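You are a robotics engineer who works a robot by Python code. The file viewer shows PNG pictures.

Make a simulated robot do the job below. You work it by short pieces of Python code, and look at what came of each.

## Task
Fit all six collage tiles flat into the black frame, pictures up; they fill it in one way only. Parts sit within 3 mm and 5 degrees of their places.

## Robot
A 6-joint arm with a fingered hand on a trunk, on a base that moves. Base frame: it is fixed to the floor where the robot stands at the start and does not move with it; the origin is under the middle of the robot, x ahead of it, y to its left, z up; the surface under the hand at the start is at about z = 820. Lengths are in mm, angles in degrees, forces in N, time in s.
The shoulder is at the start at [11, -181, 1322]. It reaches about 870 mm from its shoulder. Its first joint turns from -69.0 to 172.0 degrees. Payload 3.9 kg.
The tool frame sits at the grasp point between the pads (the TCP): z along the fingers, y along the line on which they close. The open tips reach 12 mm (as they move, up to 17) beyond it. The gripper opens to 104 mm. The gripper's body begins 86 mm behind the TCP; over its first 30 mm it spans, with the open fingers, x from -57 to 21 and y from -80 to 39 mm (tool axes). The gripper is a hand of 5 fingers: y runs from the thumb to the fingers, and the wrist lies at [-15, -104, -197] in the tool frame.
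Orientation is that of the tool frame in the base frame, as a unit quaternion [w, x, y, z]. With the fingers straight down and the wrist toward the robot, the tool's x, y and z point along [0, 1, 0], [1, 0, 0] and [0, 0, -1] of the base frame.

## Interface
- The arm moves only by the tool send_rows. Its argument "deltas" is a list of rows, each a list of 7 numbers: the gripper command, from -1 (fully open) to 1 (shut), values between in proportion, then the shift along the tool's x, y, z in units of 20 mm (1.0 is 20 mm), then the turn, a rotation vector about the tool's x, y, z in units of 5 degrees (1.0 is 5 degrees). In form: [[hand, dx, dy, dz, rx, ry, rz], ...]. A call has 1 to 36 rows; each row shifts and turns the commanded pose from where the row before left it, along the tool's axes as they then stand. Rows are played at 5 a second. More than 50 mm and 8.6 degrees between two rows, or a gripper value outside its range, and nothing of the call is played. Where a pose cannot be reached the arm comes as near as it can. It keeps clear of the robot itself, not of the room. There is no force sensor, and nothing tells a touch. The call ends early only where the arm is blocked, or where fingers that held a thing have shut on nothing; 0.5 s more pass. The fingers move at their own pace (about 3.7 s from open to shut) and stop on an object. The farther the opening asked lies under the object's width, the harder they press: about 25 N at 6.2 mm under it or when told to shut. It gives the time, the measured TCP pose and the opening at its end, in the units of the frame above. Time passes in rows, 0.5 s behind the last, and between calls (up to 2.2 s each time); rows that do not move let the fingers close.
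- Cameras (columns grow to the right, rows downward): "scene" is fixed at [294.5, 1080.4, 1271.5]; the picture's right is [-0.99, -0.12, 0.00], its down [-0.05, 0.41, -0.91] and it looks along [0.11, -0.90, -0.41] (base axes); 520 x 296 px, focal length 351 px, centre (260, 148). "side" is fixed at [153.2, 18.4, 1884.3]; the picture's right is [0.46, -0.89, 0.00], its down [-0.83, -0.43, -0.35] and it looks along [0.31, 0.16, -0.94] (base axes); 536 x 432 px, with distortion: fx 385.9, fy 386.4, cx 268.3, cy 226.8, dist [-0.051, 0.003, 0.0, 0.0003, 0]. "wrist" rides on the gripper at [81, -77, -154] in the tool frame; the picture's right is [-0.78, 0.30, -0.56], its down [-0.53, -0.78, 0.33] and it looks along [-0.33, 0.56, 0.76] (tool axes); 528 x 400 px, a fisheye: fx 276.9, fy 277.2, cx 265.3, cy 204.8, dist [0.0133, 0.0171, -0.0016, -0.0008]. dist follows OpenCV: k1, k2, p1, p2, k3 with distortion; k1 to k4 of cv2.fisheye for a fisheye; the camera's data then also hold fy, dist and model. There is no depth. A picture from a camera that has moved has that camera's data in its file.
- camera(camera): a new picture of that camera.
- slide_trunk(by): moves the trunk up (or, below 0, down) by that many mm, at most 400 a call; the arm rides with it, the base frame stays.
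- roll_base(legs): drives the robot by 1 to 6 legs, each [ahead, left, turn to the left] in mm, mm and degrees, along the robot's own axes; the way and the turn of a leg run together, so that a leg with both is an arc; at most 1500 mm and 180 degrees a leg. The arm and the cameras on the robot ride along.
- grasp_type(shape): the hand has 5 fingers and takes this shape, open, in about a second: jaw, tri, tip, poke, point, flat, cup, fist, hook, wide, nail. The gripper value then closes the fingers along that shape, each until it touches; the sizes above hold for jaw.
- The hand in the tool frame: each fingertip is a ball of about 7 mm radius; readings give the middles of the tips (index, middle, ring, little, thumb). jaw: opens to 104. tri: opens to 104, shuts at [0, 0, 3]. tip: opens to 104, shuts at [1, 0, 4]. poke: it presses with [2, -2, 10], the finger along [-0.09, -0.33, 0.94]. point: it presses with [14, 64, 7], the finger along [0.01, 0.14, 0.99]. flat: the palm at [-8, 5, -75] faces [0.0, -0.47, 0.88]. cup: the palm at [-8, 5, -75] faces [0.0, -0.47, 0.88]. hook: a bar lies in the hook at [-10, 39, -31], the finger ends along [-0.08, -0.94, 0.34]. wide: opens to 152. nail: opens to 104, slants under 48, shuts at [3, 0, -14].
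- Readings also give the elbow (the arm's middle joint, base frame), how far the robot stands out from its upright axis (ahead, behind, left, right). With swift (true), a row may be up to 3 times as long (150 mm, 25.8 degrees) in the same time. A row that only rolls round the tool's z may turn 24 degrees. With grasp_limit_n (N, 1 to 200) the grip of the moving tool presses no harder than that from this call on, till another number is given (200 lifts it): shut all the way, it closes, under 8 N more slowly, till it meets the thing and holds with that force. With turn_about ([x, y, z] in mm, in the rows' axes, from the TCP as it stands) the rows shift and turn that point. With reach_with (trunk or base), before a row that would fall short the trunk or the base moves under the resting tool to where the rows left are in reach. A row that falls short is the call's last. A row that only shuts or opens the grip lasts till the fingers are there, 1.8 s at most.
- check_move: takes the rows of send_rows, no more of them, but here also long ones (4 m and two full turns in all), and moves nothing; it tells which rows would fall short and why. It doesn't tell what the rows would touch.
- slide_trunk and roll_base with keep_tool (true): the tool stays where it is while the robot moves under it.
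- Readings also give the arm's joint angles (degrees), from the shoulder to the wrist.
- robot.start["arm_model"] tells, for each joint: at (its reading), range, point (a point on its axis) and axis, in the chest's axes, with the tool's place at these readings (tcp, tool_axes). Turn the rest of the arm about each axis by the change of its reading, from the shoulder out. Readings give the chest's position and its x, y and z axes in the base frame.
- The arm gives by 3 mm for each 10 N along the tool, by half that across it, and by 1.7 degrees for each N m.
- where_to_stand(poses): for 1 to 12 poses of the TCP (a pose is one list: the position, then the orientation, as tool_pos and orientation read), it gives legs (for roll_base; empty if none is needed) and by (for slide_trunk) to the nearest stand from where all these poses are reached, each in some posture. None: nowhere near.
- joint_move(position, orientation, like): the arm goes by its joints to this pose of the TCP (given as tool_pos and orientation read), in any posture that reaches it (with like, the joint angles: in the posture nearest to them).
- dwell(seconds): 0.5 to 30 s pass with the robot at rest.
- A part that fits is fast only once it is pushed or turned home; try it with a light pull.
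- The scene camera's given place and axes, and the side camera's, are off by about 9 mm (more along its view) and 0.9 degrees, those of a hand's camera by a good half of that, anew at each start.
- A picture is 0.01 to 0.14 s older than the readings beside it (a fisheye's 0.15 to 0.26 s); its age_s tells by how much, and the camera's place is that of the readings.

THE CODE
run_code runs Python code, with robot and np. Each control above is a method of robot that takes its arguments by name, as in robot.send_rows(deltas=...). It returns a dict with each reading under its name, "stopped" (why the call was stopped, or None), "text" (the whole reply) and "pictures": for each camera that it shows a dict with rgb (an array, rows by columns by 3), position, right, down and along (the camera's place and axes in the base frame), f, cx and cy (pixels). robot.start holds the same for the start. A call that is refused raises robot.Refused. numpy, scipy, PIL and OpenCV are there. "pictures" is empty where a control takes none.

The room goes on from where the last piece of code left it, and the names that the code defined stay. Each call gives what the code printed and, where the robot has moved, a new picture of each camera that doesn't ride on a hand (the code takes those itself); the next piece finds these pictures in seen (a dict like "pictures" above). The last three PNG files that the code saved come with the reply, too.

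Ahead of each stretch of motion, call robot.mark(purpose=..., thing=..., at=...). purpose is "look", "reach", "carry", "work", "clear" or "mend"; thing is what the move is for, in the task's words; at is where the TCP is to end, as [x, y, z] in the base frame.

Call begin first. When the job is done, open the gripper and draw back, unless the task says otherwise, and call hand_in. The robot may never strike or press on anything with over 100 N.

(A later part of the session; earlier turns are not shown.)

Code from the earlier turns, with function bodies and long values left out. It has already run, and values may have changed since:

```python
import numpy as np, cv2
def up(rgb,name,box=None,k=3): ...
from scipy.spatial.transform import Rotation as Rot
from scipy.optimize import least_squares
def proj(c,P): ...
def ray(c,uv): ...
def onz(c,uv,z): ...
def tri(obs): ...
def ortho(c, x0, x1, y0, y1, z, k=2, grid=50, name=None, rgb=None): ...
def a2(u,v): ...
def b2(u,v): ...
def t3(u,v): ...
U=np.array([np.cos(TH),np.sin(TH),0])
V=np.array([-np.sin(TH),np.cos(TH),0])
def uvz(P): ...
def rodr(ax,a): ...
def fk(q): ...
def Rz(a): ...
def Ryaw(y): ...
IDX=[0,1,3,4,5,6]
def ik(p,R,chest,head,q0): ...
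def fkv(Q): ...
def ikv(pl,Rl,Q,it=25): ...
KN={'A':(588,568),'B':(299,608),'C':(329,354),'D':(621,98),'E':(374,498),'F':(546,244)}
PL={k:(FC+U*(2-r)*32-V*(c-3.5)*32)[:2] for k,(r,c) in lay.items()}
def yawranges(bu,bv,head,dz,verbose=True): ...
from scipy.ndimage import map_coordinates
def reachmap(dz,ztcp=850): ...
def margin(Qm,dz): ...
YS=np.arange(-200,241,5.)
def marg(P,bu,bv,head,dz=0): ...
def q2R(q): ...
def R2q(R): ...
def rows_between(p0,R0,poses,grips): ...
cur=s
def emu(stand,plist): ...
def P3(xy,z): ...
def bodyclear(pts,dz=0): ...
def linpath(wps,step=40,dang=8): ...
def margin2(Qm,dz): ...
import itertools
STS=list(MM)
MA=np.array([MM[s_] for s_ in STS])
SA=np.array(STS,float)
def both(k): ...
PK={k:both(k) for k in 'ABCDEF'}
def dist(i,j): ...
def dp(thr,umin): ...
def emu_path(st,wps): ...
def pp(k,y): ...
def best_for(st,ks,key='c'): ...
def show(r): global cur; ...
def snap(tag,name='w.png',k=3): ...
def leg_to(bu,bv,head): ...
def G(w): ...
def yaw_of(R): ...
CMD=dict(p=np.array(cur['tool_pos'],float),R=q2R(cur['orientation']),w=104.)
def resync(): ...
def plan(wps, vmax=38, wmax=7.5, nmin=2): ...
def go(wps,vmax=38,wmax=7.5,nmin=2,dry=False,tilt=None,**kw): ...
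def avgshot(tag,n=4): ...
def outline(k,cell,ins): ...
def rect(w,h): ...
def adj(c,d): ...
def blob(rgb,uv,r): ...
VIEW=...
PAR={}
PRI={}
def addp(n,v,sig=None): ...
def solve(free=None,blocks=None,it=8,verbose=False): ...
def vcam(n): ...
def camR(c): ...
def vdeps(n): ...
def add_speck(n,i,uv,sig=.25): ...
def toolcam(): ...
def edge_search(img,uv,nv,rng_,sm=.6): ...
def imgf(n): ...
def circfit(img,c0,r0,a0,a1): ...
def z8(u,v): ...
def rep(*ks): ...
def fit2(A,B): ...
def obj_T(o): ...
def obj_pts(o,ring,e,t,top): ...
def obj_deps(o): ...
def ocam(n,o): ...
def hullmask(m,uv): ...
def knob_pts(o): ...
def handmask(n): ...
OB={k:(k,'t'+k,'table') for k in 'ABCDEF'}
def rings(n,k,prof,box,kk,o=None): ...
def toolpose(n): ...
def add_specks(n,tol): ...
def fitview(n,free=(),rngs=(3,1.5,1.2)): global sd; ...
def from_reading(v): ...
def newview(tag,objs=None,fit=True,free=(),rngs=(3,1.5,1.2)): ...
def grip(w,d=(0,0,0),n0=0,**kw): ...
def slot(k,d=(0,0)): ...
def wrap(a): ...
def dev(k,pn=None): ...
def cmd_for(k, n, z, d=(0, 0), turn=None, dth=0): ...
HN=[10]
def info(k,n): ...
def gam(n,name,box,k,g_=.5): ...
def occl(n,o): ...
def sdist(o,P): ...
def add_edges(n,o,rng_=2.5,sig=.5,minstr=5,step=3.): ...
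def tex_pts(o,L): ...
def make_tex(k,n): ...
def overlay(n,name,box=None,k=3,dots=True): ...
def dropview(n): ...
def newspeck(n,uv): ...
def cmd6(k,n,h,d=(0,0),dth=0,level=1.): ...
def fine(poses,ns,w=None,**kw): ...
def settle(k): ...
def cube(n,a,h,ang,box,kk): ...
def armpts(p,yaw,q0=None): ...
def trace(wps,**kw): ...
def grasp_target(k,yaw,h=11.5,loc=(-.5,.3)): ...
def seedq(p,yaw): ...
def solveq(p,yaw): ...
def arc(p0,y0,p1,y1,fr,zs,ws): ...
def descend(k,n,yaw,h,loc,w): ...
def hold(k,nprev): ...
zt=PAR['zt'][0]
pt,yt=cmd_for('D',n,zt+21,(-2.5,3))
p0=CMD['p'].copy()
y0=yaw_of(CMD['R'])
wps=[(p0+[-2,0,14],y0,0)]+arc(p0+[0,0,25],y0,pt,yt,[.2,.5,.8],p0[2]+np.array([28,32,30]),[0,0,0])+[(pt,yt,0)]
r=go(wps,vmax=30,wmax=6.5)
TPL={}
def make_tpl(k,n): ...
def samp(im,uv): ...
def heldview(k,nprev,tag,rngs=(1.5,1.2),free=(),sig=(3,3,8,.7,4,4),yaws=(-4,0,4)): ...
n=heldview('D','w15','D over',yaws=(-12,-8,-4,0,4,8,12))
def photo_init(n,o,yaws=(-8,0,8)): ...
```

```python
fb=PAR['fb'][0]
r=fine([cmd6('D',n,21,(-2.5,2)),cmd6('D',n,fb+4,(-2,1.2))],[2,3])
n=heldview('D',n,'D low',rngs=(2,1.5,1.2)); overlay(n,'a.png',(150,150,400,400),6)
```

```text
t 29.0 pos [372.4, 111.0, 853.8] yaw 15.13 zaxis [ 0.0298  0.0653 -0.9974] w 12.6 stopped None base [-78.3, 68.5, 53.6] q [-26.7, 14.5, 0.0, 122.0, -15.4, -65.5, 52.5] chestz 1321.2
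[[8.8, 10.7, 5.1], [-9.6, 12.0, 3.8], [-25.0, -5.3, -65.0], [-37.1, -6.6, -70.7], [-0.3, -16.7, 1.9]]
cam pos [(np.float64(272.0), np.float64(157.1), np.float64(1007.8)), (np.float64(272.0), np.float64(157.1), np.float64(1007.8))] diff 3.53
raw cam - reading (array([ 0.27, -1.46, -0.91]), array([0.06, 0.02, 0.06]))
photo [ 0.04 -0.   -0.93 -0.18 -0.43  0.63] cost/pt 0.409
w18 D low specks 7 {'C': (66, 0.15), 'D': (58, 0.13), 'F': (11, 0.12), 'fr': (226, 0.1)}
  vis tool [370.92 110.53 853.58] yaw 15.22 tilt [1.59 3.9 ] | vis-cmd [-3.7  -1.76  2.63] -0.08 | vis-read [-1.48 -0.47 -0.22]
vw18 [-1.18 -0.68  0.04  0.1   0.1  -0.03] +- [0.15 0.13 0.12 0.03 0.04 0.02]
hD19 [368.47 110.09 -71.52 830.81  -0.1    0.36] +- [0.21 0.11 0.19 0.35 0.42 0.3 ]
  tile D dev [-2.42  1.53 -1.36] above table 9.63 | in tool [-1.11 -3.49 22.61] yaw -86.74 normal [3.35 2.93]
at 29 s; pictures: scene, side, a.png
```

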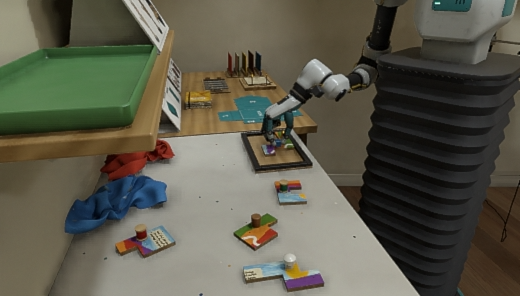

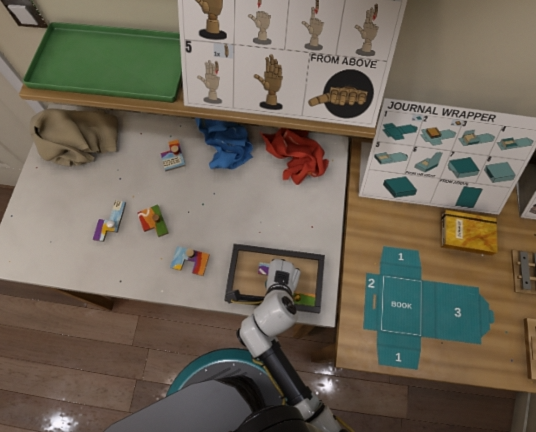

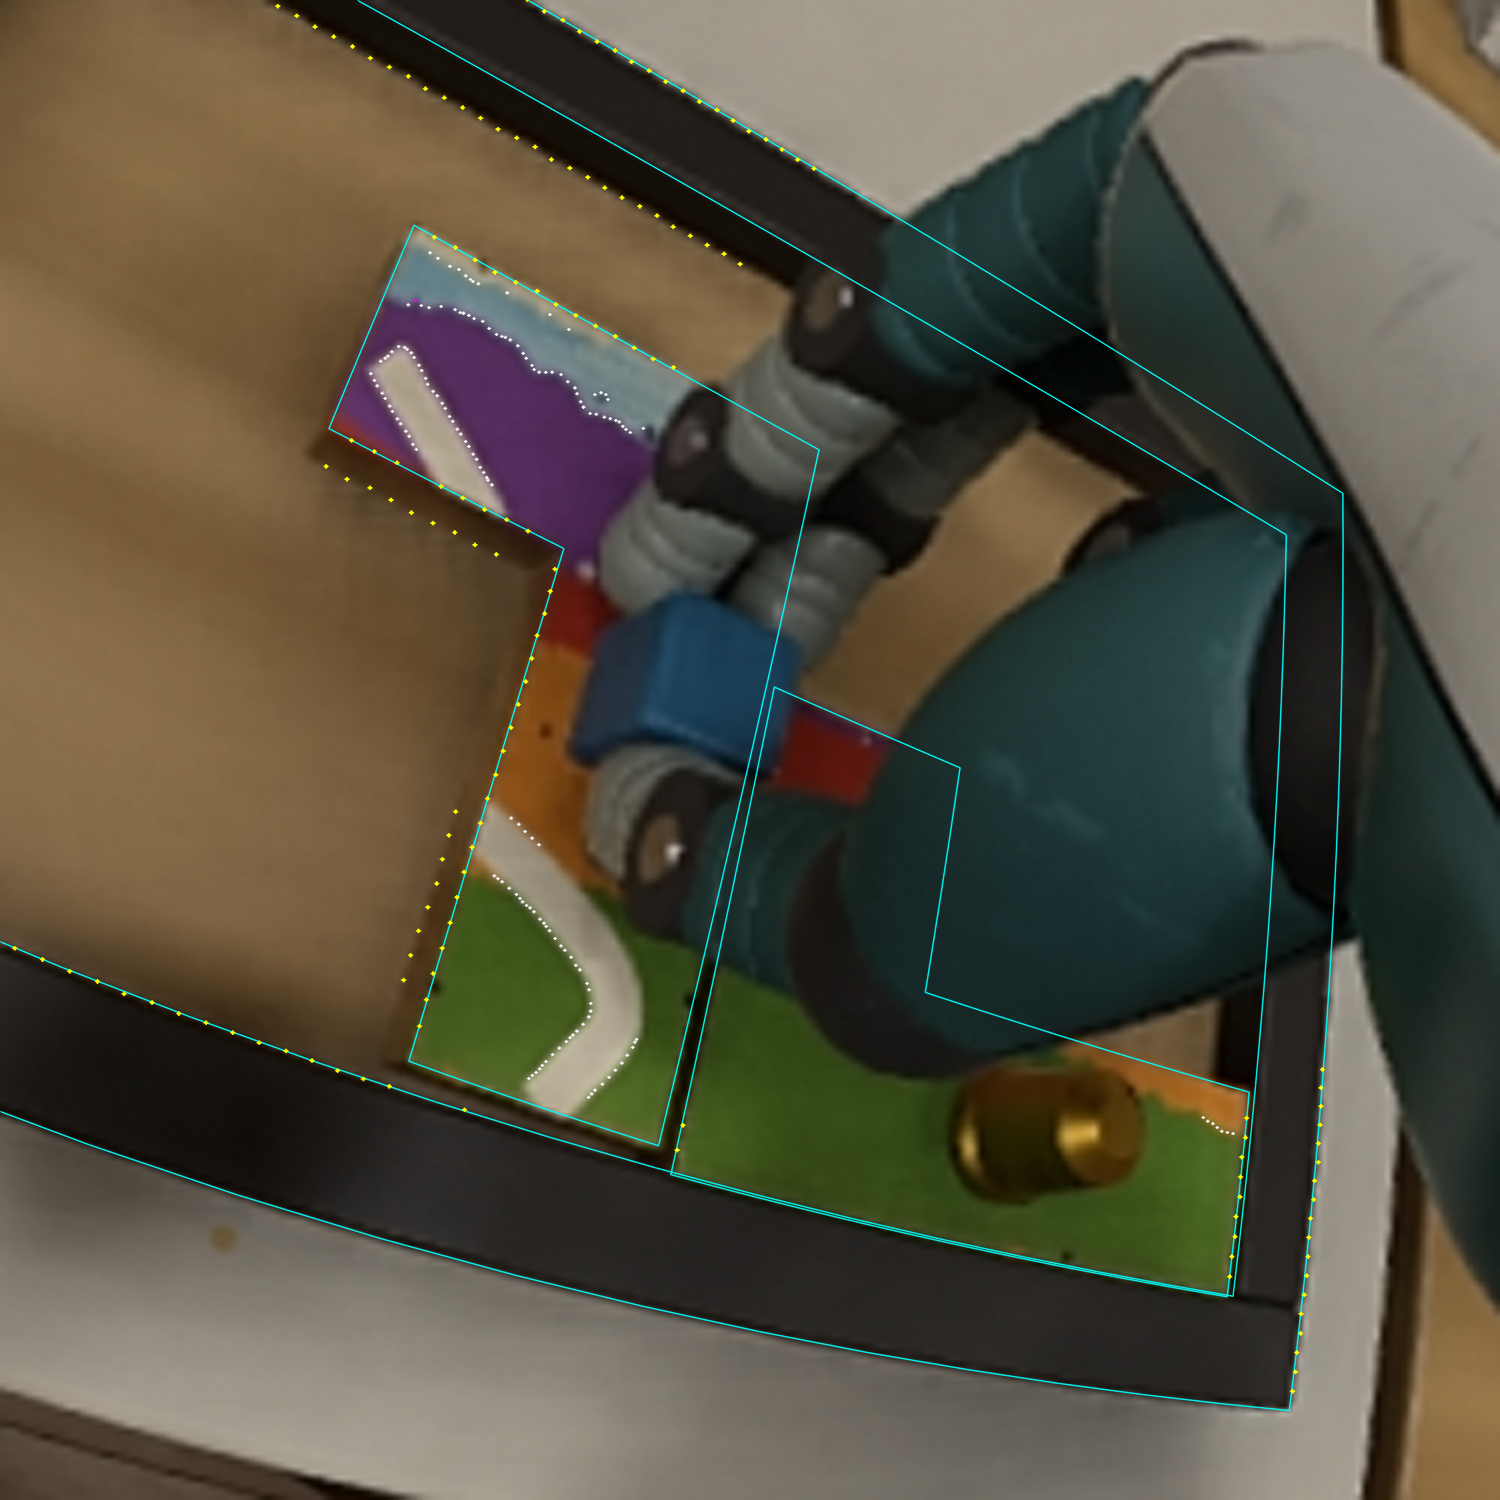

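```python
r=fine([cmd6('D',n,fb+1,(.6,-.1)),cmd6('D',n,fb-.2,(.6,-.1))],[2,1])
n=heldview('D',n,'D down',rngs=(2,1.5,1.2)); overlay(n,'a.png',(150,150,400,400),6)
```

```text
t 30.1 pos [371.0, 108.8, 850.1] yaw 16.42 zaxis [ 0.0386  0.0684 -0.9969] w 12.5 stopped None base [-78.3, 68.5, 53.6] q [-27.8, 15.2, 0.0, 121.8, -15.2, -63.6, 52.5] chestz 1321.2
[[8.8, 10.7, 5.1], [-9.6, 12.0, 3.8], [-25.0, -5.3, -65.0], [-37.1, -6.6, -70.7], [-0.3, -16.7, 1.9]]
cam pos [(np.float64(268.1), np.float64(152.2), np.float64(1004.6)), (np.float64(268.1), np.float64(152.2), np.float64(1004.6))] diff 9.02
raw cam - reading (array([ 0.04, -1.74,  0.37]), array([ 0.04,  0.13, -0.04]))
photo [ 0.16  0.02  0.33 -0.33  0.42  1.05] cost/pt 0.449
w19 D down specks 7 {'C': (69, 0.19), 'D': (67, 0.13), 'F': (9, 0.03), 'fr': (225, 0.09)}
  vis tool [371.56 108.5  850.03] yaw 16.48 tilt [2.02 4.09] | vis-cmd [-2.41 -0.41  2.2 ] -0.20 | vis-read [ 0.56 -0.3  -0.07]
vw19 [ 0.72 -0.67  0.15  0.13  0.06  0.01] +- [0.15 0.13 0.12 0.03 0.04 0.02]
hD20 [369.29 108.1  -70.2  827.28   0.22   0.07] +- [0.21 0.1  0.18 0.35 0.4  0.29]
  tile D dev [-0.27  1.62 -0.05] above table 6.10 | in tool [-1.07 -3.52 22.57] yaw -86.68 normal [3.11 3.1 ]
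at 30 s; pictures: scene, side, a.png
```

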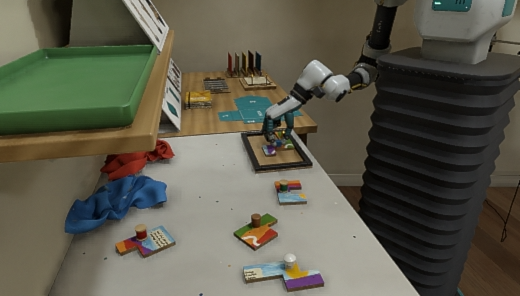

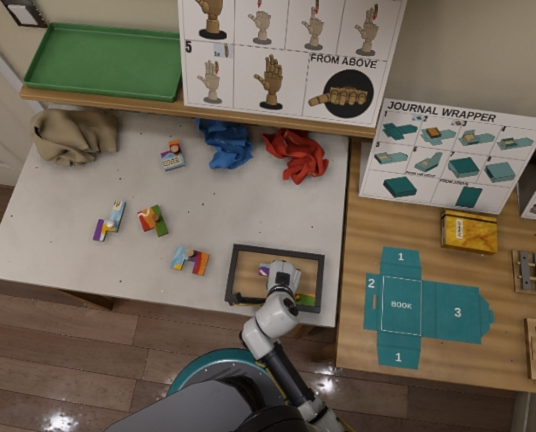

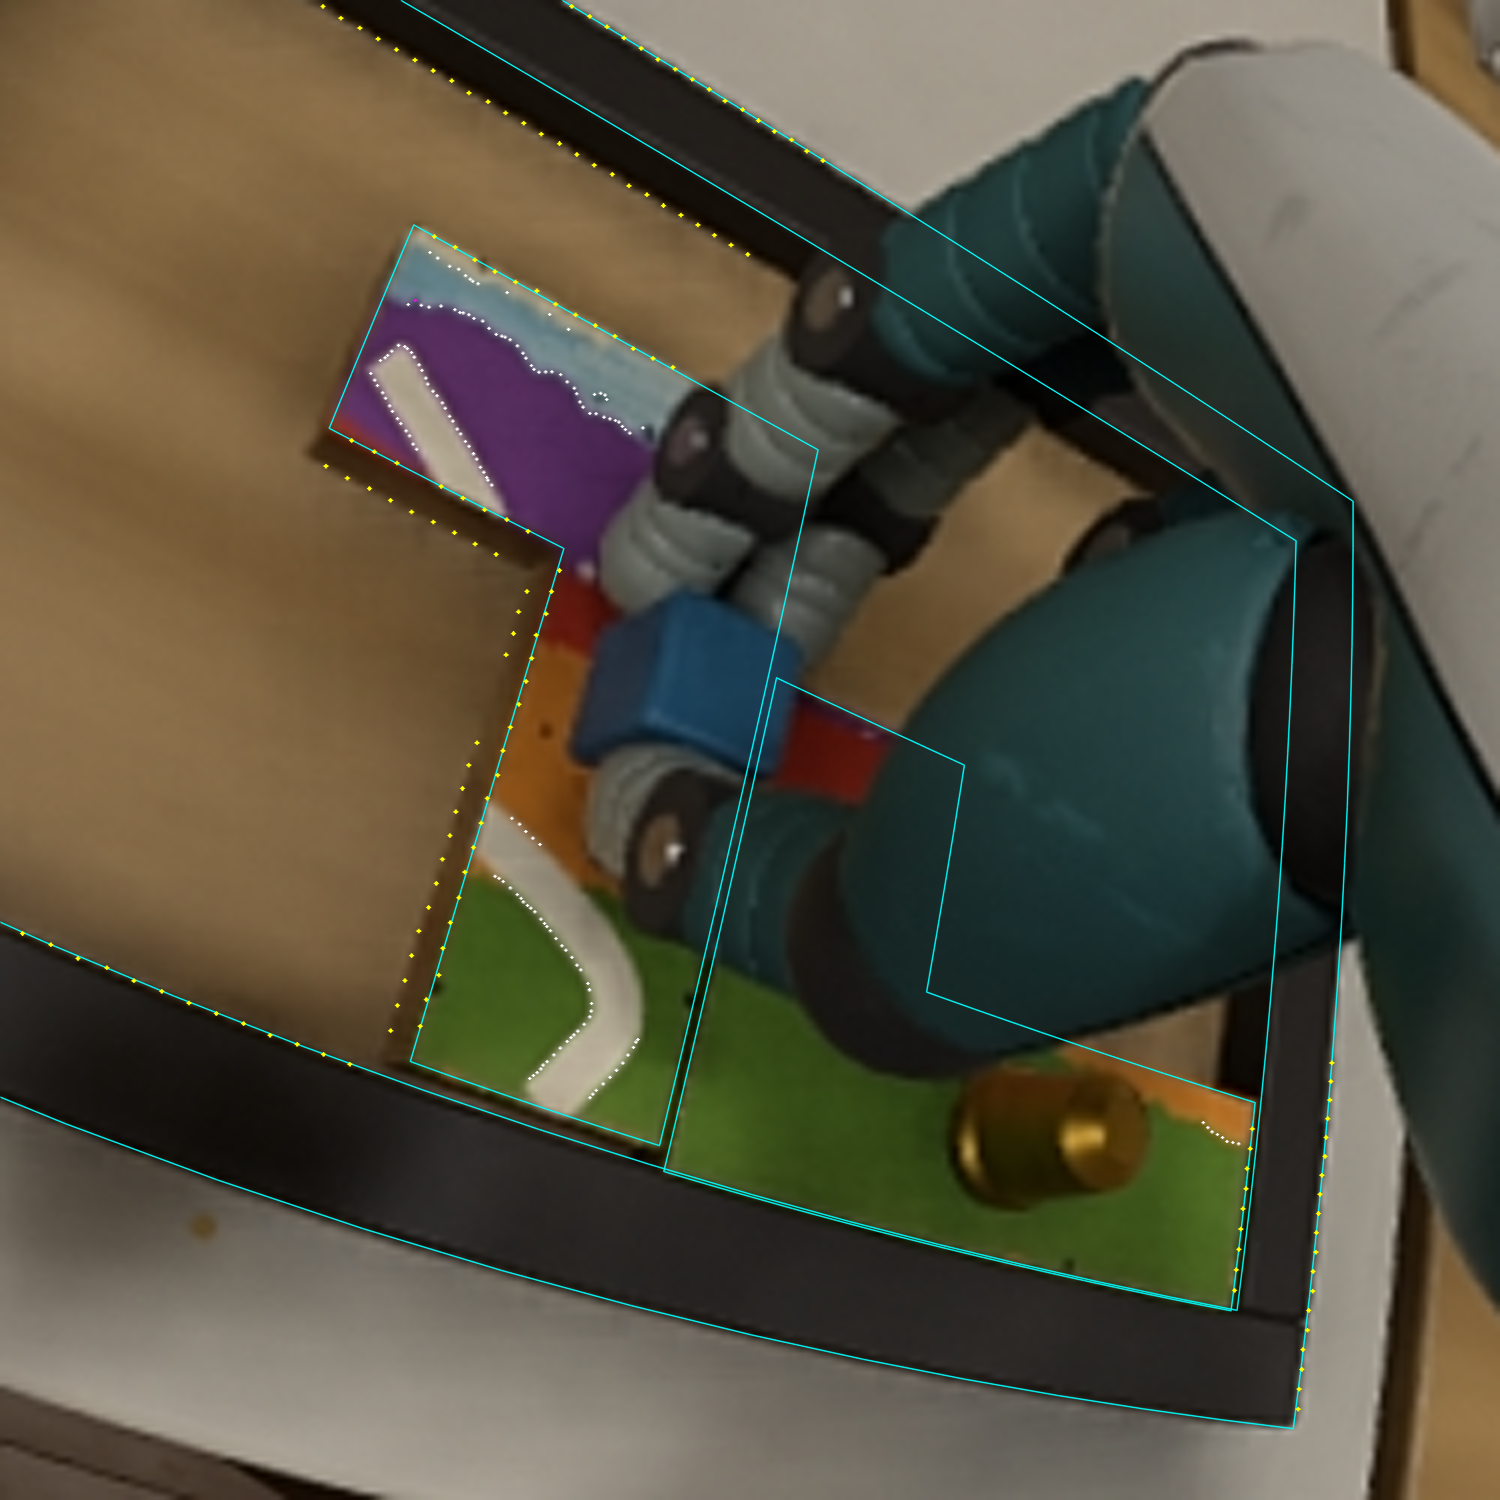

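```python
def nudge(dx,dy,dz=0,dth=0,ns=2,k=None):
    d=Rz(PAR['fr'][2])@[dx,dy,dz]; return fine([(CMD['p']+d,Rz(dth)@CMD['R'])],[ns])
r=nudge(1.0,-1.7,0,ns=1)
n=heldview('D',n,'D down2',rngs=(2,1.5,1.2),yaws=(0,)); overlay(n,'a.png',(150,150,400,400),6)
```

```text
t 30.6 pos [370.3, 108.9, 850.7] yaw 16.36 zaxis [ 0.0387  0.0684 -0.9969] w 11.3 stopped None base [-78.3, 68.5, 53.6] q [-28.1, 15.3, 0.0, 122.0, -15.2, -63.5, 52.7] chestz 1321.2
[[8.8, 10.7, 5.1], [-9.6, 12.0, 3.8], [-25.0, -5.3, -65.0], [-37.1, -6.6, -70.7], [-0.3, -16.7, 1.9]]
cam pos [(np.float64(267.2), np.float64(152.1), np.float64(1004.8)), (np.float64(267.2), np.float64(152.1), np.float64(1004.8))] diff 1.88
raw cam - reading (array([ 0.06, -1.95,  0.11]), array([0.04, 0.04, 0.01]))
photo [ 0.21 -0.03  0.49 -0.55  0.37  0.99] cost/pt 0.434
w20 D down2 specks 7 {'C': (69, 0.18), 'D': (67, 0.13), 'F': (9, 0.11), 'fr': (225, 0.09)}
  vis tool [371.13 108.32 850.35] yaw 16.46 tilt [2.02 4.08] | vis-cmd [-1.58  0.93  2.52] -0.21 | vis-read [ 0.83 -0.58 -0.35]
vw20 [ 1.24 -0.92  0.03  0.12  0.16  0.01] +- [0.15 0.13 0.12 0.03 0.04 0.02]
hD21 [368.93 107.82 -70.03 827.46   0.06   0.03] +- [0.21 0.1  0.18 0.35 0.4  0.29]
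  tile D dev [-0.14  1.2   0.12] above table 6.28 | in tool [-1.19 -3.47 22.71] yaw -86.49 normal [3.28 3.1 ]
at 31 s; pictures: scene, side, a.png
```

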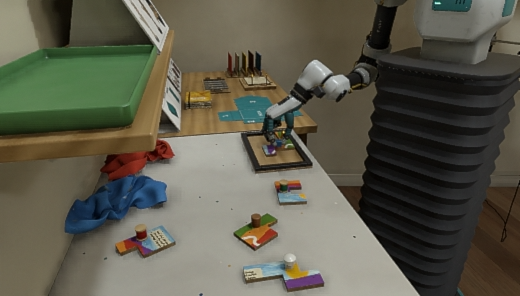

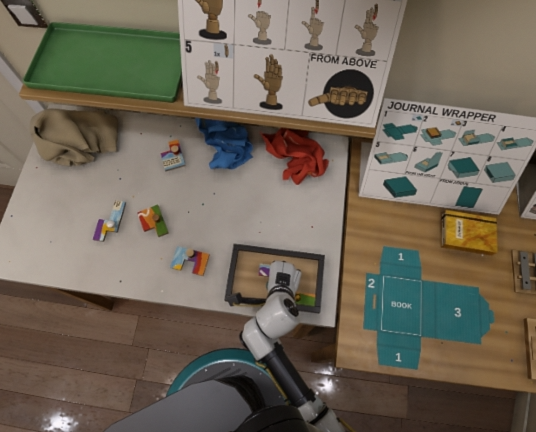

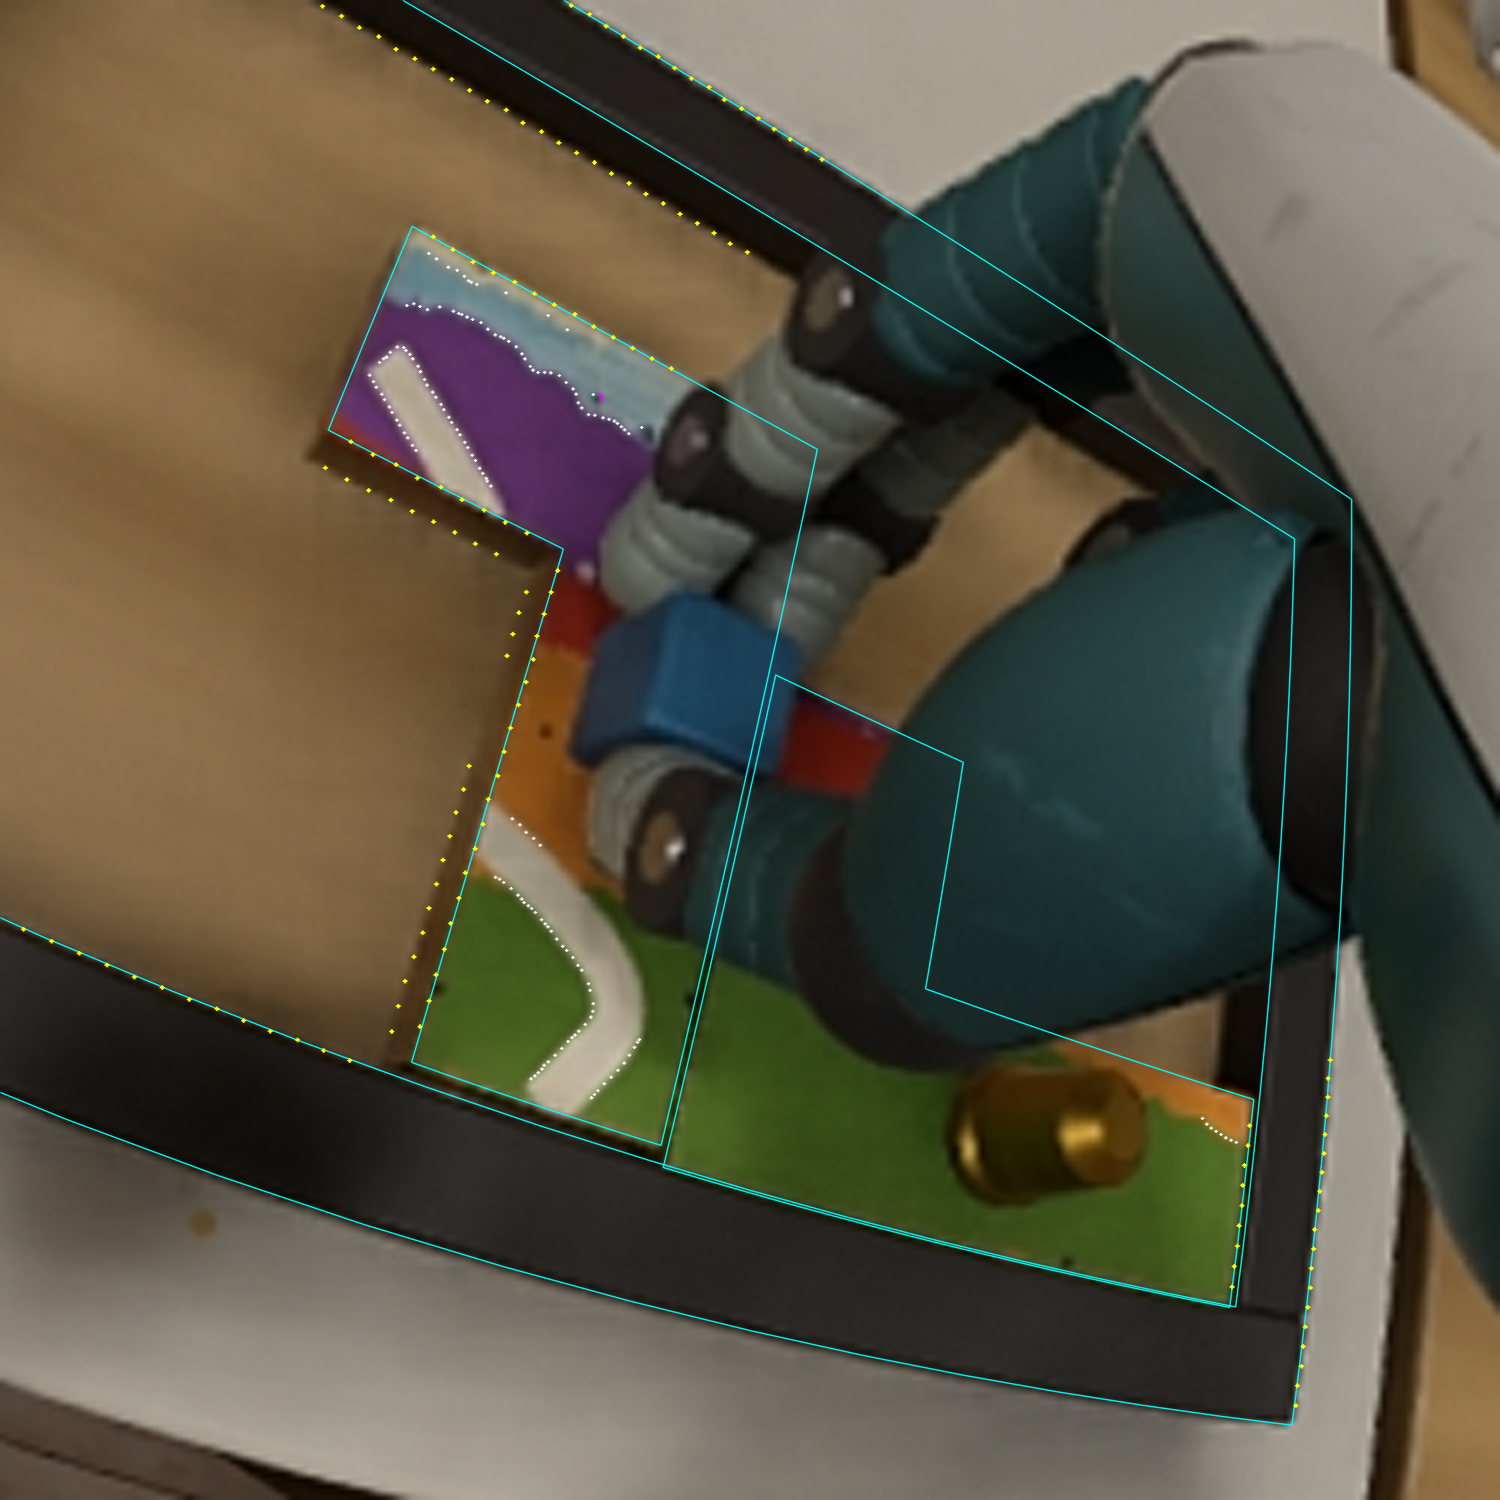

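```python
def ikpose(p,R,r):
    ch=np.array([-92.6,40.1,1321.5]) if abs(r['robot x, y, heading'][2]-53.6)<.01 else np.array(r['chest position']); Rc=np.array(r['chest axes']).T; u_,_,v_=np.linalg.svd(Rc); Rc=u_@v_
    Q,e,pts=ikv(((np.array(p)-ch)@Rc)[None],(Rc.T@R)[None],np.array([r['joint angles']],float),20); return Q[0]
prev=None
for a,v in VIEW.items():
    if 'cmd' not in v: continue
    qc=ikpose(*v['cmd'],v['r']); qv=ikpose(*toolpose(a),v['r']); qr=np.array(v['r']['joint angles'])
    print('%4s %-10s'%(a,v['tag']),'dcmd',(qc-prev)[IDX].round(2) if prev is not None else '','\n       vis-cmd',(qv-qc)[IDX].round(2),'read-cmd',(qr-qc)[IDX].round(2),'xyz',(toolpose(a)[0]-v['cmd'][0]).round(1),v['r']['chest position'],v['r']['trunk travel left (down, up)']); prev=qc
```

```text
w4 atF2       dcmd  
       vis-cmd [-0.14 -0.15  0.62 -0.35 -0.71  0.3 ] read-cmd [-0.35 -0.33  1.28 -0.77 -1.06  0.38] xyz [-1.8 -0.2  1.9] [-93.0, 40.1, 1321.7] [-424.0, 33.0]
  w6 gripF      dcmd [-0.06  0.04 -0.22  0.03  0.28  0.04] 
       vis-cmd [-0.05 -0.27  0.5  -0.56 -0.61  0.33] read-cmd [-0.18 -0.36  1.29 -0.8  -1.24  0.34] xyz [-1.7  0.7  2. ] [-93.0, 40.2, 1321.7] [-424.0, 33.0]
  w8 F over2    dcmd [-43.52  -1.81  45.56 -18.99 -24.05  42.54] 
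       vis-cmd [-0.54 -0.58  0.67 -0.65 -0.16 -0.31] read-cmd [ 0.14 -0.85  0.53 -0.81 -0.49 -0.9 ] xyz [-4.  -1.8  1.6] [-96.7, 38.9, 1322.2] [-424.0, 33.0]
 w10 F low2     dcmd [-1.43 -1.16 -2.11 -2.66  5.89 -1.55] 
       vis-cmd [-0.18 -0.28  0.51 -0.17 -0.34 -0.2 ] read-cmd [ 0.27 -0.69  0.64 -0.55 -0.68 -0.75] xyz [-2.2 -0.4  1.7] [-96.7, 38.7, 1322.2] [-424.0, 33.0]
 w11 F down     dcmd [-0.79 -0.15 -0.   -0.38  0.51  1.25] 
       vis-cmd [-0.25 -0.72  0.43 -1.   -0.04 -0.5 ] read-cmd [ 0.26 -1.14  0.65 -1.28 -0.39 -1.2 ] xyz [-2.4 -0.7  2.1] [-96.6, 38.8, 1322.2] [-424.0, 33.0]
 w12 F released dcmd [-0.   -0.01 -0.01 -0.    0.01 -0.01] 
       vis-cmd [-0.29 -0.7   0.35 -0.92  0.02 -0.52] read-cmd [ 0.16 -1.02  0.65 -1.17 -0.4  -1.1 ] xyz [-2.7 -1.   1.3] [-96.9, 38.8, 1322.2] [-424.0, 33.0]
 w13 D hover    dcmd [  59.82   33.39  -74.63  101.33    4.   -152.86] 
       vis-cmd [-1.34  0.45  1.73  0.79  0.35  0.94] read-cmd [-3.36  1.09  5.18  1.6   0.7   3.06] xyz [-1.6 -0.8  0.8] [-91.7, 39.4, 1322.0] [-424.0, 33.0]
 w14 D at       dcmd [  8.02  -3.31 -14.67  -4.22   1.5   -9.25] 
       vis-cmd [-2.45  0.56  3.7   1.32  0.05  2.09] read-cmd [-6.27  1.3   9.65  2.72  0.2   5.51] xyz [-1.   0.1  2.3] [-91.5, 39.9, 1322.0] [-424.0, 33.0]
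 w15 grip D     dcmd [-0.14  0.01 -0.14  0.14  0.12 -0.21] 
       vis-cmd [-2.    0.47  3.04  1.05  0.02  1.69] read-cmd [-5.83  1.29  9.18  2.58  0.18  5.22] xyz [-0.7 -0.2  1.9] [-91.7, 39.8, 1322.0] [-424.0, 33.0]
 w17 D over     dcmd [-62.54 -27.13  90.96 -82.4    4.23 131.98] 
       vis-cmd [-0.81 -0.2   1.24 -0.34 -0.31 -0.16] read-cmd [-0.1  -0.98  1.32 -0.91 -1.05 -1.06] xyz [-4.2 -2.   3.8] [-93.7, 38.5, 1321.2] [-424.0, 33.0]
 w18 D low      dcmd [-1.46 -1.27 -2.78 -3.64  5.96  6.27] 
       vis-cmd [-0.78 -0.04  0.99 -0.07 -0.14  0.27] read-cmd [-0.04 -0.61  0.9  -0.47 -0.6  -0.43] xyz [-3.7 -1.8  2.6] [-93.9, 38.5, 1321.2] [-424.0, 33.0]
 w19 D down     dcmd [-1.27  0.96 -0.19  0.43  2.05  0.04] 
       vis-cmd [-0.45 -0.25  0.64 -0.33 -0.03  0.27] read-cmd [ 0.13 -0.87  0.89 -0.7  -0.75 -0.47] xyz [-2.4 -0.4  2.2] [-94.0, 38.5, 1321.2] [-424.0, 33.0]
 w20 D down2    dcmd [-0.41  0.06  0.21 -0.09  0.14  0.19] 
       vis-cmd [-0.1  -0.35  0.54 -0.27 -0.23  0.07] read-cmd [ 0.23 -0.83  0.87 -0.62 -0.79 -0.46] xyz [-1.6  0.9  2.5] [-94.1, 38.6, 1321.2] [-424.0, 33.0]
at 31 s; pictures: none, as the robot has not moved
```

```python
n0=n; n=heldview('D',n,'D down3',rngs=(2,1.5,1.2),yaws=(0,)); dropview(n0)
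print(cur['text'])
print(robot.check_move(deltas=[[1,0,0,0,0,0,0]])['text'])
print((CMD['p']+np.array(cur['fingertips'])@CMD['R'].T).round(1))
p,R=toolpose(n); print((p+np.array(cur['fingertips'])@R.T).round(1))
```

```text
cam pos [(np.float64(267.2), np.float64(152.1), np.float64(1004.8)), (np.float64(267.2), np.float64(152.1), np.float64(1004.8))] diff 4.03
raw cam - reading (array([ 0.06, -1.95,  0.11]), array([0.04, 0.04, 0.01]))
photo [ 0.17  0.06  0.35 -0.5   0.63  1.03] cost/pt 0.436
w21 D down3 specks 7 {'C': (69, 0.18), 'D': (67, 0.14), 'F': (9, 0.12), 'fr': (225, 0.09)}
  vis tool [371.13 108.32 850.35] yaw 16.46 tilt [2.01 4.08] | vis-cmd [-1.57  0.93  2.52] -0.21 | vis-read [ 0.83 -0.58 -0.35]
vw21 [ 1.25 -0.92  0.03  0.12  0.16  0.01] +- [0.15 0.13 0.12 0.03 0.04 0.02]
hD22 [368.95 107.83 -70.01 827.42   0.1    0.04] +- [0.21 0.1  0.19 0.35 0.4  0.29]
  tile D dev [-0.14  1.21  0.14] above table 6.24 | in tool [-1.19 -3.46 22.75] yaw -86.47 normal [3.23 3.09]
clock: 30.6
tool_pos: [370.3, 108.9, 850.7]
orientation: [-0.005, 0.598, 0.8, 0.039]
gripper_width: 11.3
shape: tri
fingertips: [[8.8, 10.7, 5.1], [-9.6, 12.0, 3.8], [-25.0, -5.3, -65.0], [-37.1, -6.6, -70.7], [-0.3, -16.7, 1.9]]
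joint angles: [-28.1, 15.3, 0.0, 122.0, -15.2, -63.5, 52.7]
elbow: [72.8, -186.2, 1025.0]
joints allow a turn about the tool's z of: [50.0, -160.0]
trunk travel left (down, up): [-424.0, 33.0]
robot x, y, heading: [-78.3, 68.5, 53.6]
stands out: [340.0, 304.0, 297.0, 403.0]
chest position: [-94.1, 38.6, 1321.2]
chest axes: [[0.5905, 0.8071, -0.0027], [-0.8071, 0.5905, 0.0024], [0.0035, 0.0008, 1.0]]
every row is in reach
fingertips at the last pose, as now bent (base frame): [[378.0, 118.0, 846.0], [384.0, 101.0, 846.0], [370.0, 77.0, 913.0], [373.0, 65.0, 917.0], [354.0, 102.0, 846.0]]
[[380.6 119.2 843.8]
 [387.1 101.9 844.1]
 [372.6  77.7 911. ]
 [374.7  65.4 916. ]
 [356.9 102.5 845.1]]
[[379.1 120.1 846.4]
 [385.5 102.8 846.6]
 [370.9  78.3 913.4]
 [372.9  65.9 918.3]
 [355.3 103.5 847.5]]
at 31 s; pictures: scene, side
```

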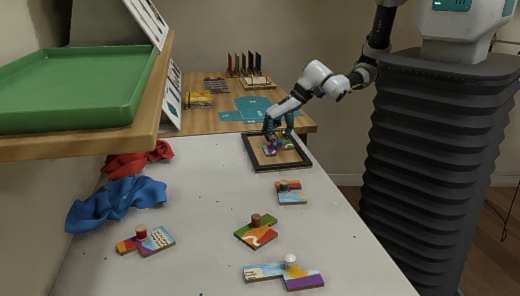

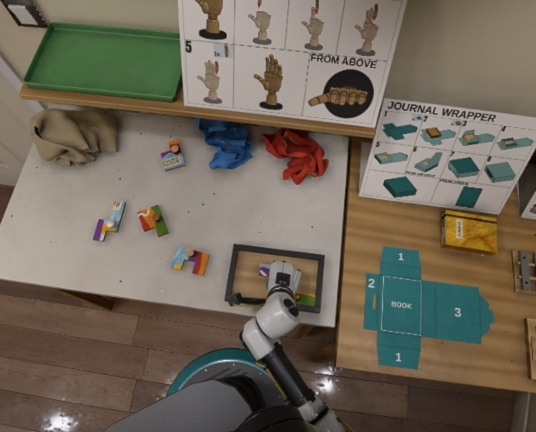

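```python
def jerr(a):
    v=VIEW[a]; qc=ikpose(*v['cmd'],v['r']); qv=ikpose(*toolpose(a),v['r']); print('  qcmd',qc[IDX].round(2),'vis-cmd',(qv-qc)[IDX].round(2)); return qc,qv
r=nudge(.7,-1.1,0,ns=1)
n=heldview('D',n,'D down4',rngs=(2,1.5,1.2),yaws=(0,)); jerr(n);
```

```text
t 31.1 pos [369.2, 103.9, 850.4] yaw 16.27 zaxis [ 0.0359  0.068  -0.997 ] w 11.1 stopped None base [-78.3, 68.5, 53.6] q [-28.7, 15.6, 0.0, 122.3, -15.2, -63.4, 53.0] chestz 1321.2
[[8.8, 10.7, 5.1], [-9.3, 12.8, 4.3], [-25.0, -5.3, -65.0], [-37.1, -6.6, -70.7], [-0.4, -15.9, 2.7]]
cam pos [(np.float64(266.3), np.float64(150.0), np.float64(1005.4)), (np.float64(266.3), np.float64(150.0), np.float64(1005.4))] diff 4.11
raw cam - reading (array([-0.02,  0.73,  0.89]), array([-0.03, -0.02,  0.11]))
photo [ 0.18  0.06  0.25 -0.36  0.41  0.96] cost/pt 0.457
w22 D down4 specks 7 {'C': (69, 0.14), 'D': (68, 0.13), 'F': (9, 0.09), 'fr': (226, 0.07)}
  vis tool [370.45 106.57 850.27] yaw 16.47 tilt [1.97 4.08] | vis-cmd [-1.46  0.21  2.44] -0.20 | vis-read [ 1.25  2.67 -0.13]
vw22 [1.49 2.07 0.2  0.21 0.09 0.02] +- [0.15 0.14 0.12 0.03 0.04 0.02]
hD23 [368.27 106.17 -69.96 827.42   0.21   0.14] +- [0.21 0.1  0.19 0.35 0.41 0.29]
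  tile D dev [1.19 0.01 0.19] above table 6.24 | in tool [-1.09 -3.42 22.67] yaw -86.44 normal [3.12 3.13]
  qcmd [-28.6   16.2  121.27 -14.63 -62.62  53.31] vis-cmd [-0.24 -0.12  0.57 -0.14 -0.18  0.24]
at 31 s; pictures: scene, side
```

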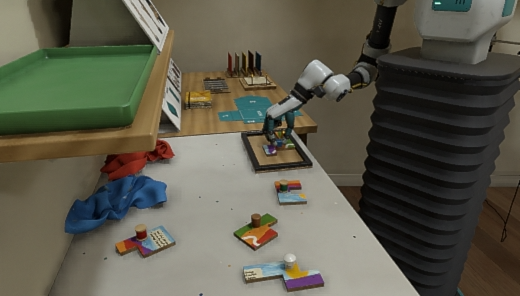

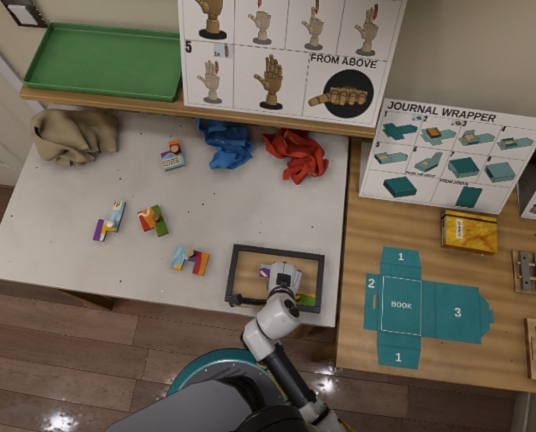

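```python
robot.mark(purpose='clear',thing='purple L collage tile',at=[float(a) for a in (CMD['p']+[0,0,35]).round()])
r=grip(32)
def refit(tag,**kw):
    fr=[]
    for k,o in list(OB.items()):
        if o[2] in('frame','free'):
            HN[0]+=1; nm='p%s%d'%(k,HN[0]); addp(nm,PAR[o[1]][:3],[.7,.7,.5] if o[2]=='frame' else 3); OB[k]=(k,nm,'frame'); fr.append(nm)
    n=newview(tag,free=fr,**kw); print({k:dev(k) for k,o in OB.items() if o[2]=='frame'}); return n
n=refit('D released'); overlay(n,'a.png',(150,150,400,400),6)
# plan the rest
for k in 'ABCDEF': KN[k]=tuple(PAR['t'+k][:2]); PL[k]=slot(k)[0]; print(k,PAR['t'+k].round(1),wrap(PAR['fr'][2]-PAR['t'+k][2]).round(1),PL[k].round(1))
PP=np.array([list(v)+[845] for v in list(KN.values())+list(PL.values())],float)
```

```text
t 32.5 pos [369.0, 103.9, 849.9] yaw 16.27 zaxis [ 0.0359  0.068  -0.997 ] w 31.2 stopped None base [-78.3, 68.5, 53.6] q [-28.6, 15.4, 0.0, 122.2, -15.4, -63.3, 52.9] chestz 1321.2
[[8.6, 24.8, 4.4], [-8.3, 23.3, 3.5], [-25.6, -7.5, -58.4], [-36.5, -8.0, -62.1], [-0.8, -24.4, 3.0]]
cam pos [(np.float64(266.8), np.float64(150.0), np.float64(1003.3)), (np.float64(266.8), np.float64(150.0), np.float64(1003.3))] diff 2.6
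raw cam - reading (array([ 0.73,  1.16, -0.8 ]), array([ 0.14, -0.04,  0.11]))
w23 D released specks 6 {'C': (69, 0.1), 'D': (65, 0.13), 'F': (9, 0.09), 'fr': (224, 0.08)}
  vis tool [369.49 105.77 849.61] yaw 16.43 tilt [2.07 4.01] | vis-cmd [-2.42 -0.59  1.78] -0.24 | vis-read [ 0.49  1.87 -0.29]
vw23 [ 0.57  1.98 -0.27 -0.02  0.02 -0.03] +- [0.15 0.14 0.13 0.03 0.05 0.02]
pD24 [367.22 105.6  -70.11] +- [0.09 0.08 0.1 ]
pF25 [358.29  35.64 -70.18] +- [0.35 0.27 0.43]
{'D': array([ 1.37, -1.17,  0.04]), 'F': array([ 0.15, -1.32, -0.02])}
A [593.3 564.2 135.5] 154.3 [365.4 208.5]
B [ 303.   601.2 -160.6] 90.5 [438.9  98.9]
C [332.6 351.5  13.1] -83.3 [430.5  27.9]
D [627.   98.2   5.2] -75.3 [367.9 107.3]
E [378.2 494.1  51.9] -122.1 [316.  156.6]
F [551.9 242.9 -33.5] -36.6 [359.5  36.2]
at 32 s; pictures: scene, side, a.png
```

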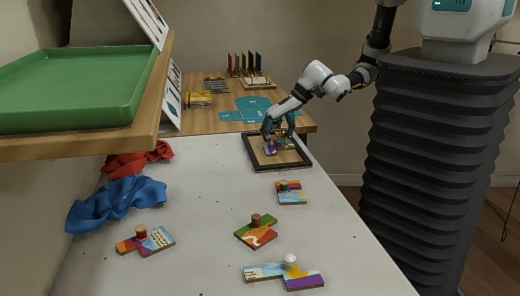

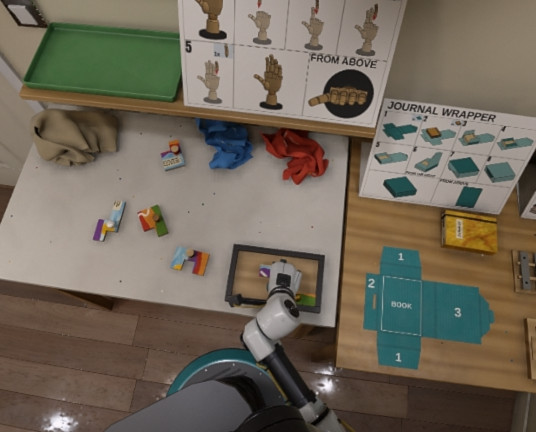

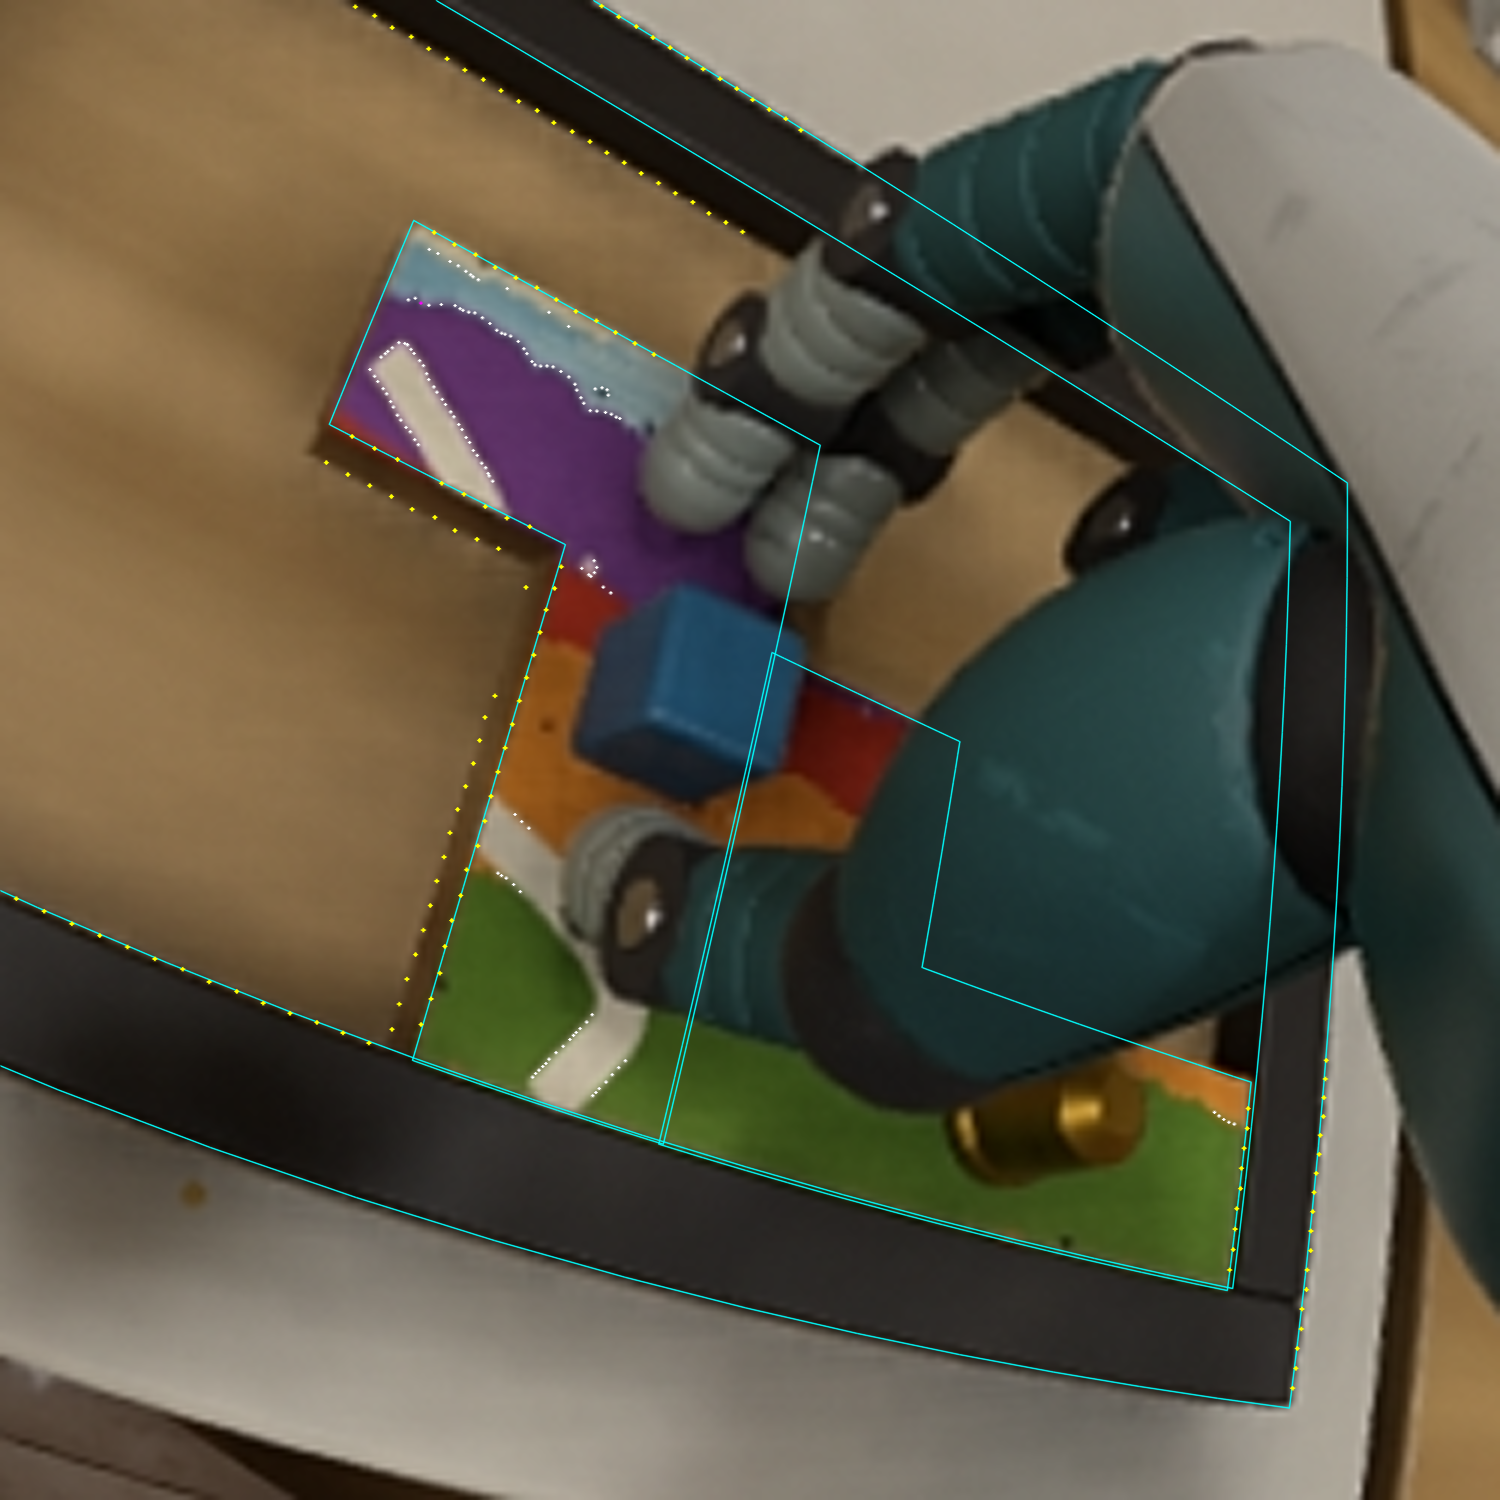

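```python
sd=solve(it=3); rep('he','zt','th','ins','fin','frim','fh','fb','fr'); print(dev('D'),dev('F'))
bx,by,bh=cur['robot x, y, heading']; here=(round(np.array([bx,by,0])@U),round(np.array([bx,by,0])@V),bh); print(here)
def build(here,umin=-100):
    global STS,MA,SA,PK
    STS=[here]+[(bu,bv,head) for bu in (-10,-40,-70,-100) if bu>=umin for bv in range(-25,701,25) for head in range(0,91,5)]
    MA=np.array([marg(PP,*st,'c') for st in STS]); SA=np.array(STS,float); PK={k:both(k) for k in 'ABCE'}
build(here)
def dp2(order,thr,fixed=None):
    ix=np.arange(len(STS)); D=dist(ix[:,None],ix[None,:]).astype(np.float32); D=np.where(D>0,D+400,0).astype(np.float32)
    c=np.full(len(ix),1e6,np.float32); c[0]=0; bk=[]
    for k in order:
        T=np.where(((PK[k][0]>=thr).astype(np.float32)@(PK[k][1]>=thr).astype(np.float32).T)>0,D+(D>0)*100,np.float32(1e6))
        m=c[:,None]+D; a0=m.argmin(0); ca=m.min(0); m=ca[:,None]+T; a=m.argmin(0); c=m.min(0); bk.append((k,a0,a))
    b=c.argmin(); cost=c[b]; seq=[]
    for k,a0,a in bk[::-1]:
        mm=np.minimum(PK[k][0][a[b]],PK[k][1][b]); seq.append((k,STS[a[b]],STS[b] if b!=a[b] else '=',int(YS[mm.argmax()]),round(mm.max()))); b=a0[a[b]]
    return cost,seq[::-1]
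for thr in (8,11):
    res=[dp2(o,thr) for o in itertools.permutations('ABCE') if o.index('B')<o.index('C')]
    res.sort(key=lambda a:a[0]); print(thr); [print('  ',round(a[0]),a[1]) for a in res[:5]]
```

```text
he [-0.33 -3.21  2.63  0.35 -0.34  0.34] +- [0.25 0.23 0.28 0.05 0.05 0.06]
zt [821.14] +- [0.27]
th [8.89] +- [0.04]
ins [0.34] +- [0.02]
fin [225.11 129.23] +- [0.16 0.09]
frim [15.98] +- [0.03]
fh [15.93] +- [0.09]
fb [6.66] +- [0.09]
fr [382.98 112.19 -70.16] +- [0.23 0.22 0.06]
[ 1.2 -1.2  0. ] [ 0.02 -1.28 -0.06]
(-51, 91, 53.6)
8
   1693 [('B', (-70, 150, 55), '=', 75, 9), ('A', (-10, 350, 55), (-100, 350, 50), 0, 9), ('C', (-100, 350, 50), '=', -15, 8), ('E', (-100, 350, 50), '=', 70, 10)]
   1693 [('B', (-70, 150, 55), '=', 75, 9), ('A', (-10, 350, 55), (-100, 350, 50), 0, 9), ('E', (-100, 350, 50), '=', 70, 10), ('C', (-100, 350, 50), '=', -15, 8)]
   1716 [('B', (-100, 175, 55), '=', 65, 11), ('E', (-100, 175, 55), '=', 115, 17), ('A', (-10, 350, 55), (-100, 350, 50), 0, 9), ('C', (-100, 350, 50), '=', -15, 8)]
   1716 [('E', (-100, 175, 55), '=', 115, 17), ('B', (-100, 175, 55), '=', 65, 11), ('A', (-10, 350, 55), (-100, 350, 50), 0, 9), ('C', (-100, 350, 50), '=', -15, 8)]
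   1742 [('A', (-10, 200, 70), (-100, 175, 60), 10, 8), ('B', (-100, 175, 60), '=', 75, 9), ('E', (-100, 175, 60), '=', 110, 15), ('C', (-100, 175, 40), '=', 115, 9)]
11
   1761 [('B', (-100, 175, 55), '=', 65, 11), ('E', (-100, 175, 55), '=', 115, 17), ('A', (-10, 400, 55), (-40, 425, 40), -10, 11), ('C', (-40, 425, 40), '=', -10, 14)]
   1761 [('E', (-100, 175, 55), '=', 115, 17), ('B', (-100, 175, 55), '=', 65, 11), ('A', (-10, 400, 55), (-40, 425, 40), -10, 11), ('C', (-40, 425, 40), '=', -10, 14)]
   1794 [('B', (-100, 175, 55), '=', 65, 11), ('A', (-10, 450, 55), (-10, 450, 35), -15, 11), ('C', (-10, 450, 35), '=', -5, 14), ('E', (-10, 450, 35), '=', 60, 12)]
   1794 [('B', (-100, 175, 55), '=', 65, 11), ('A', (-10, 450, 55), (-10, 450, 35), -15, 11), ('E', (-10, 450, 35), '=', 60, 12), ('C', (-10, 450, 35), '=', -5, 14)]
   1830 [('A', (-10, 275, 65), (-100, 175, 55), 0, 12), ('B', (-100, 175, 55), '=', 65, 11), ('E', (-100, 175, 55), '=', 115, 17), ('C', (-100, 150, 40), '=', 125, 12)]
at 32 s; pictures: none, as the robot has not moved
```

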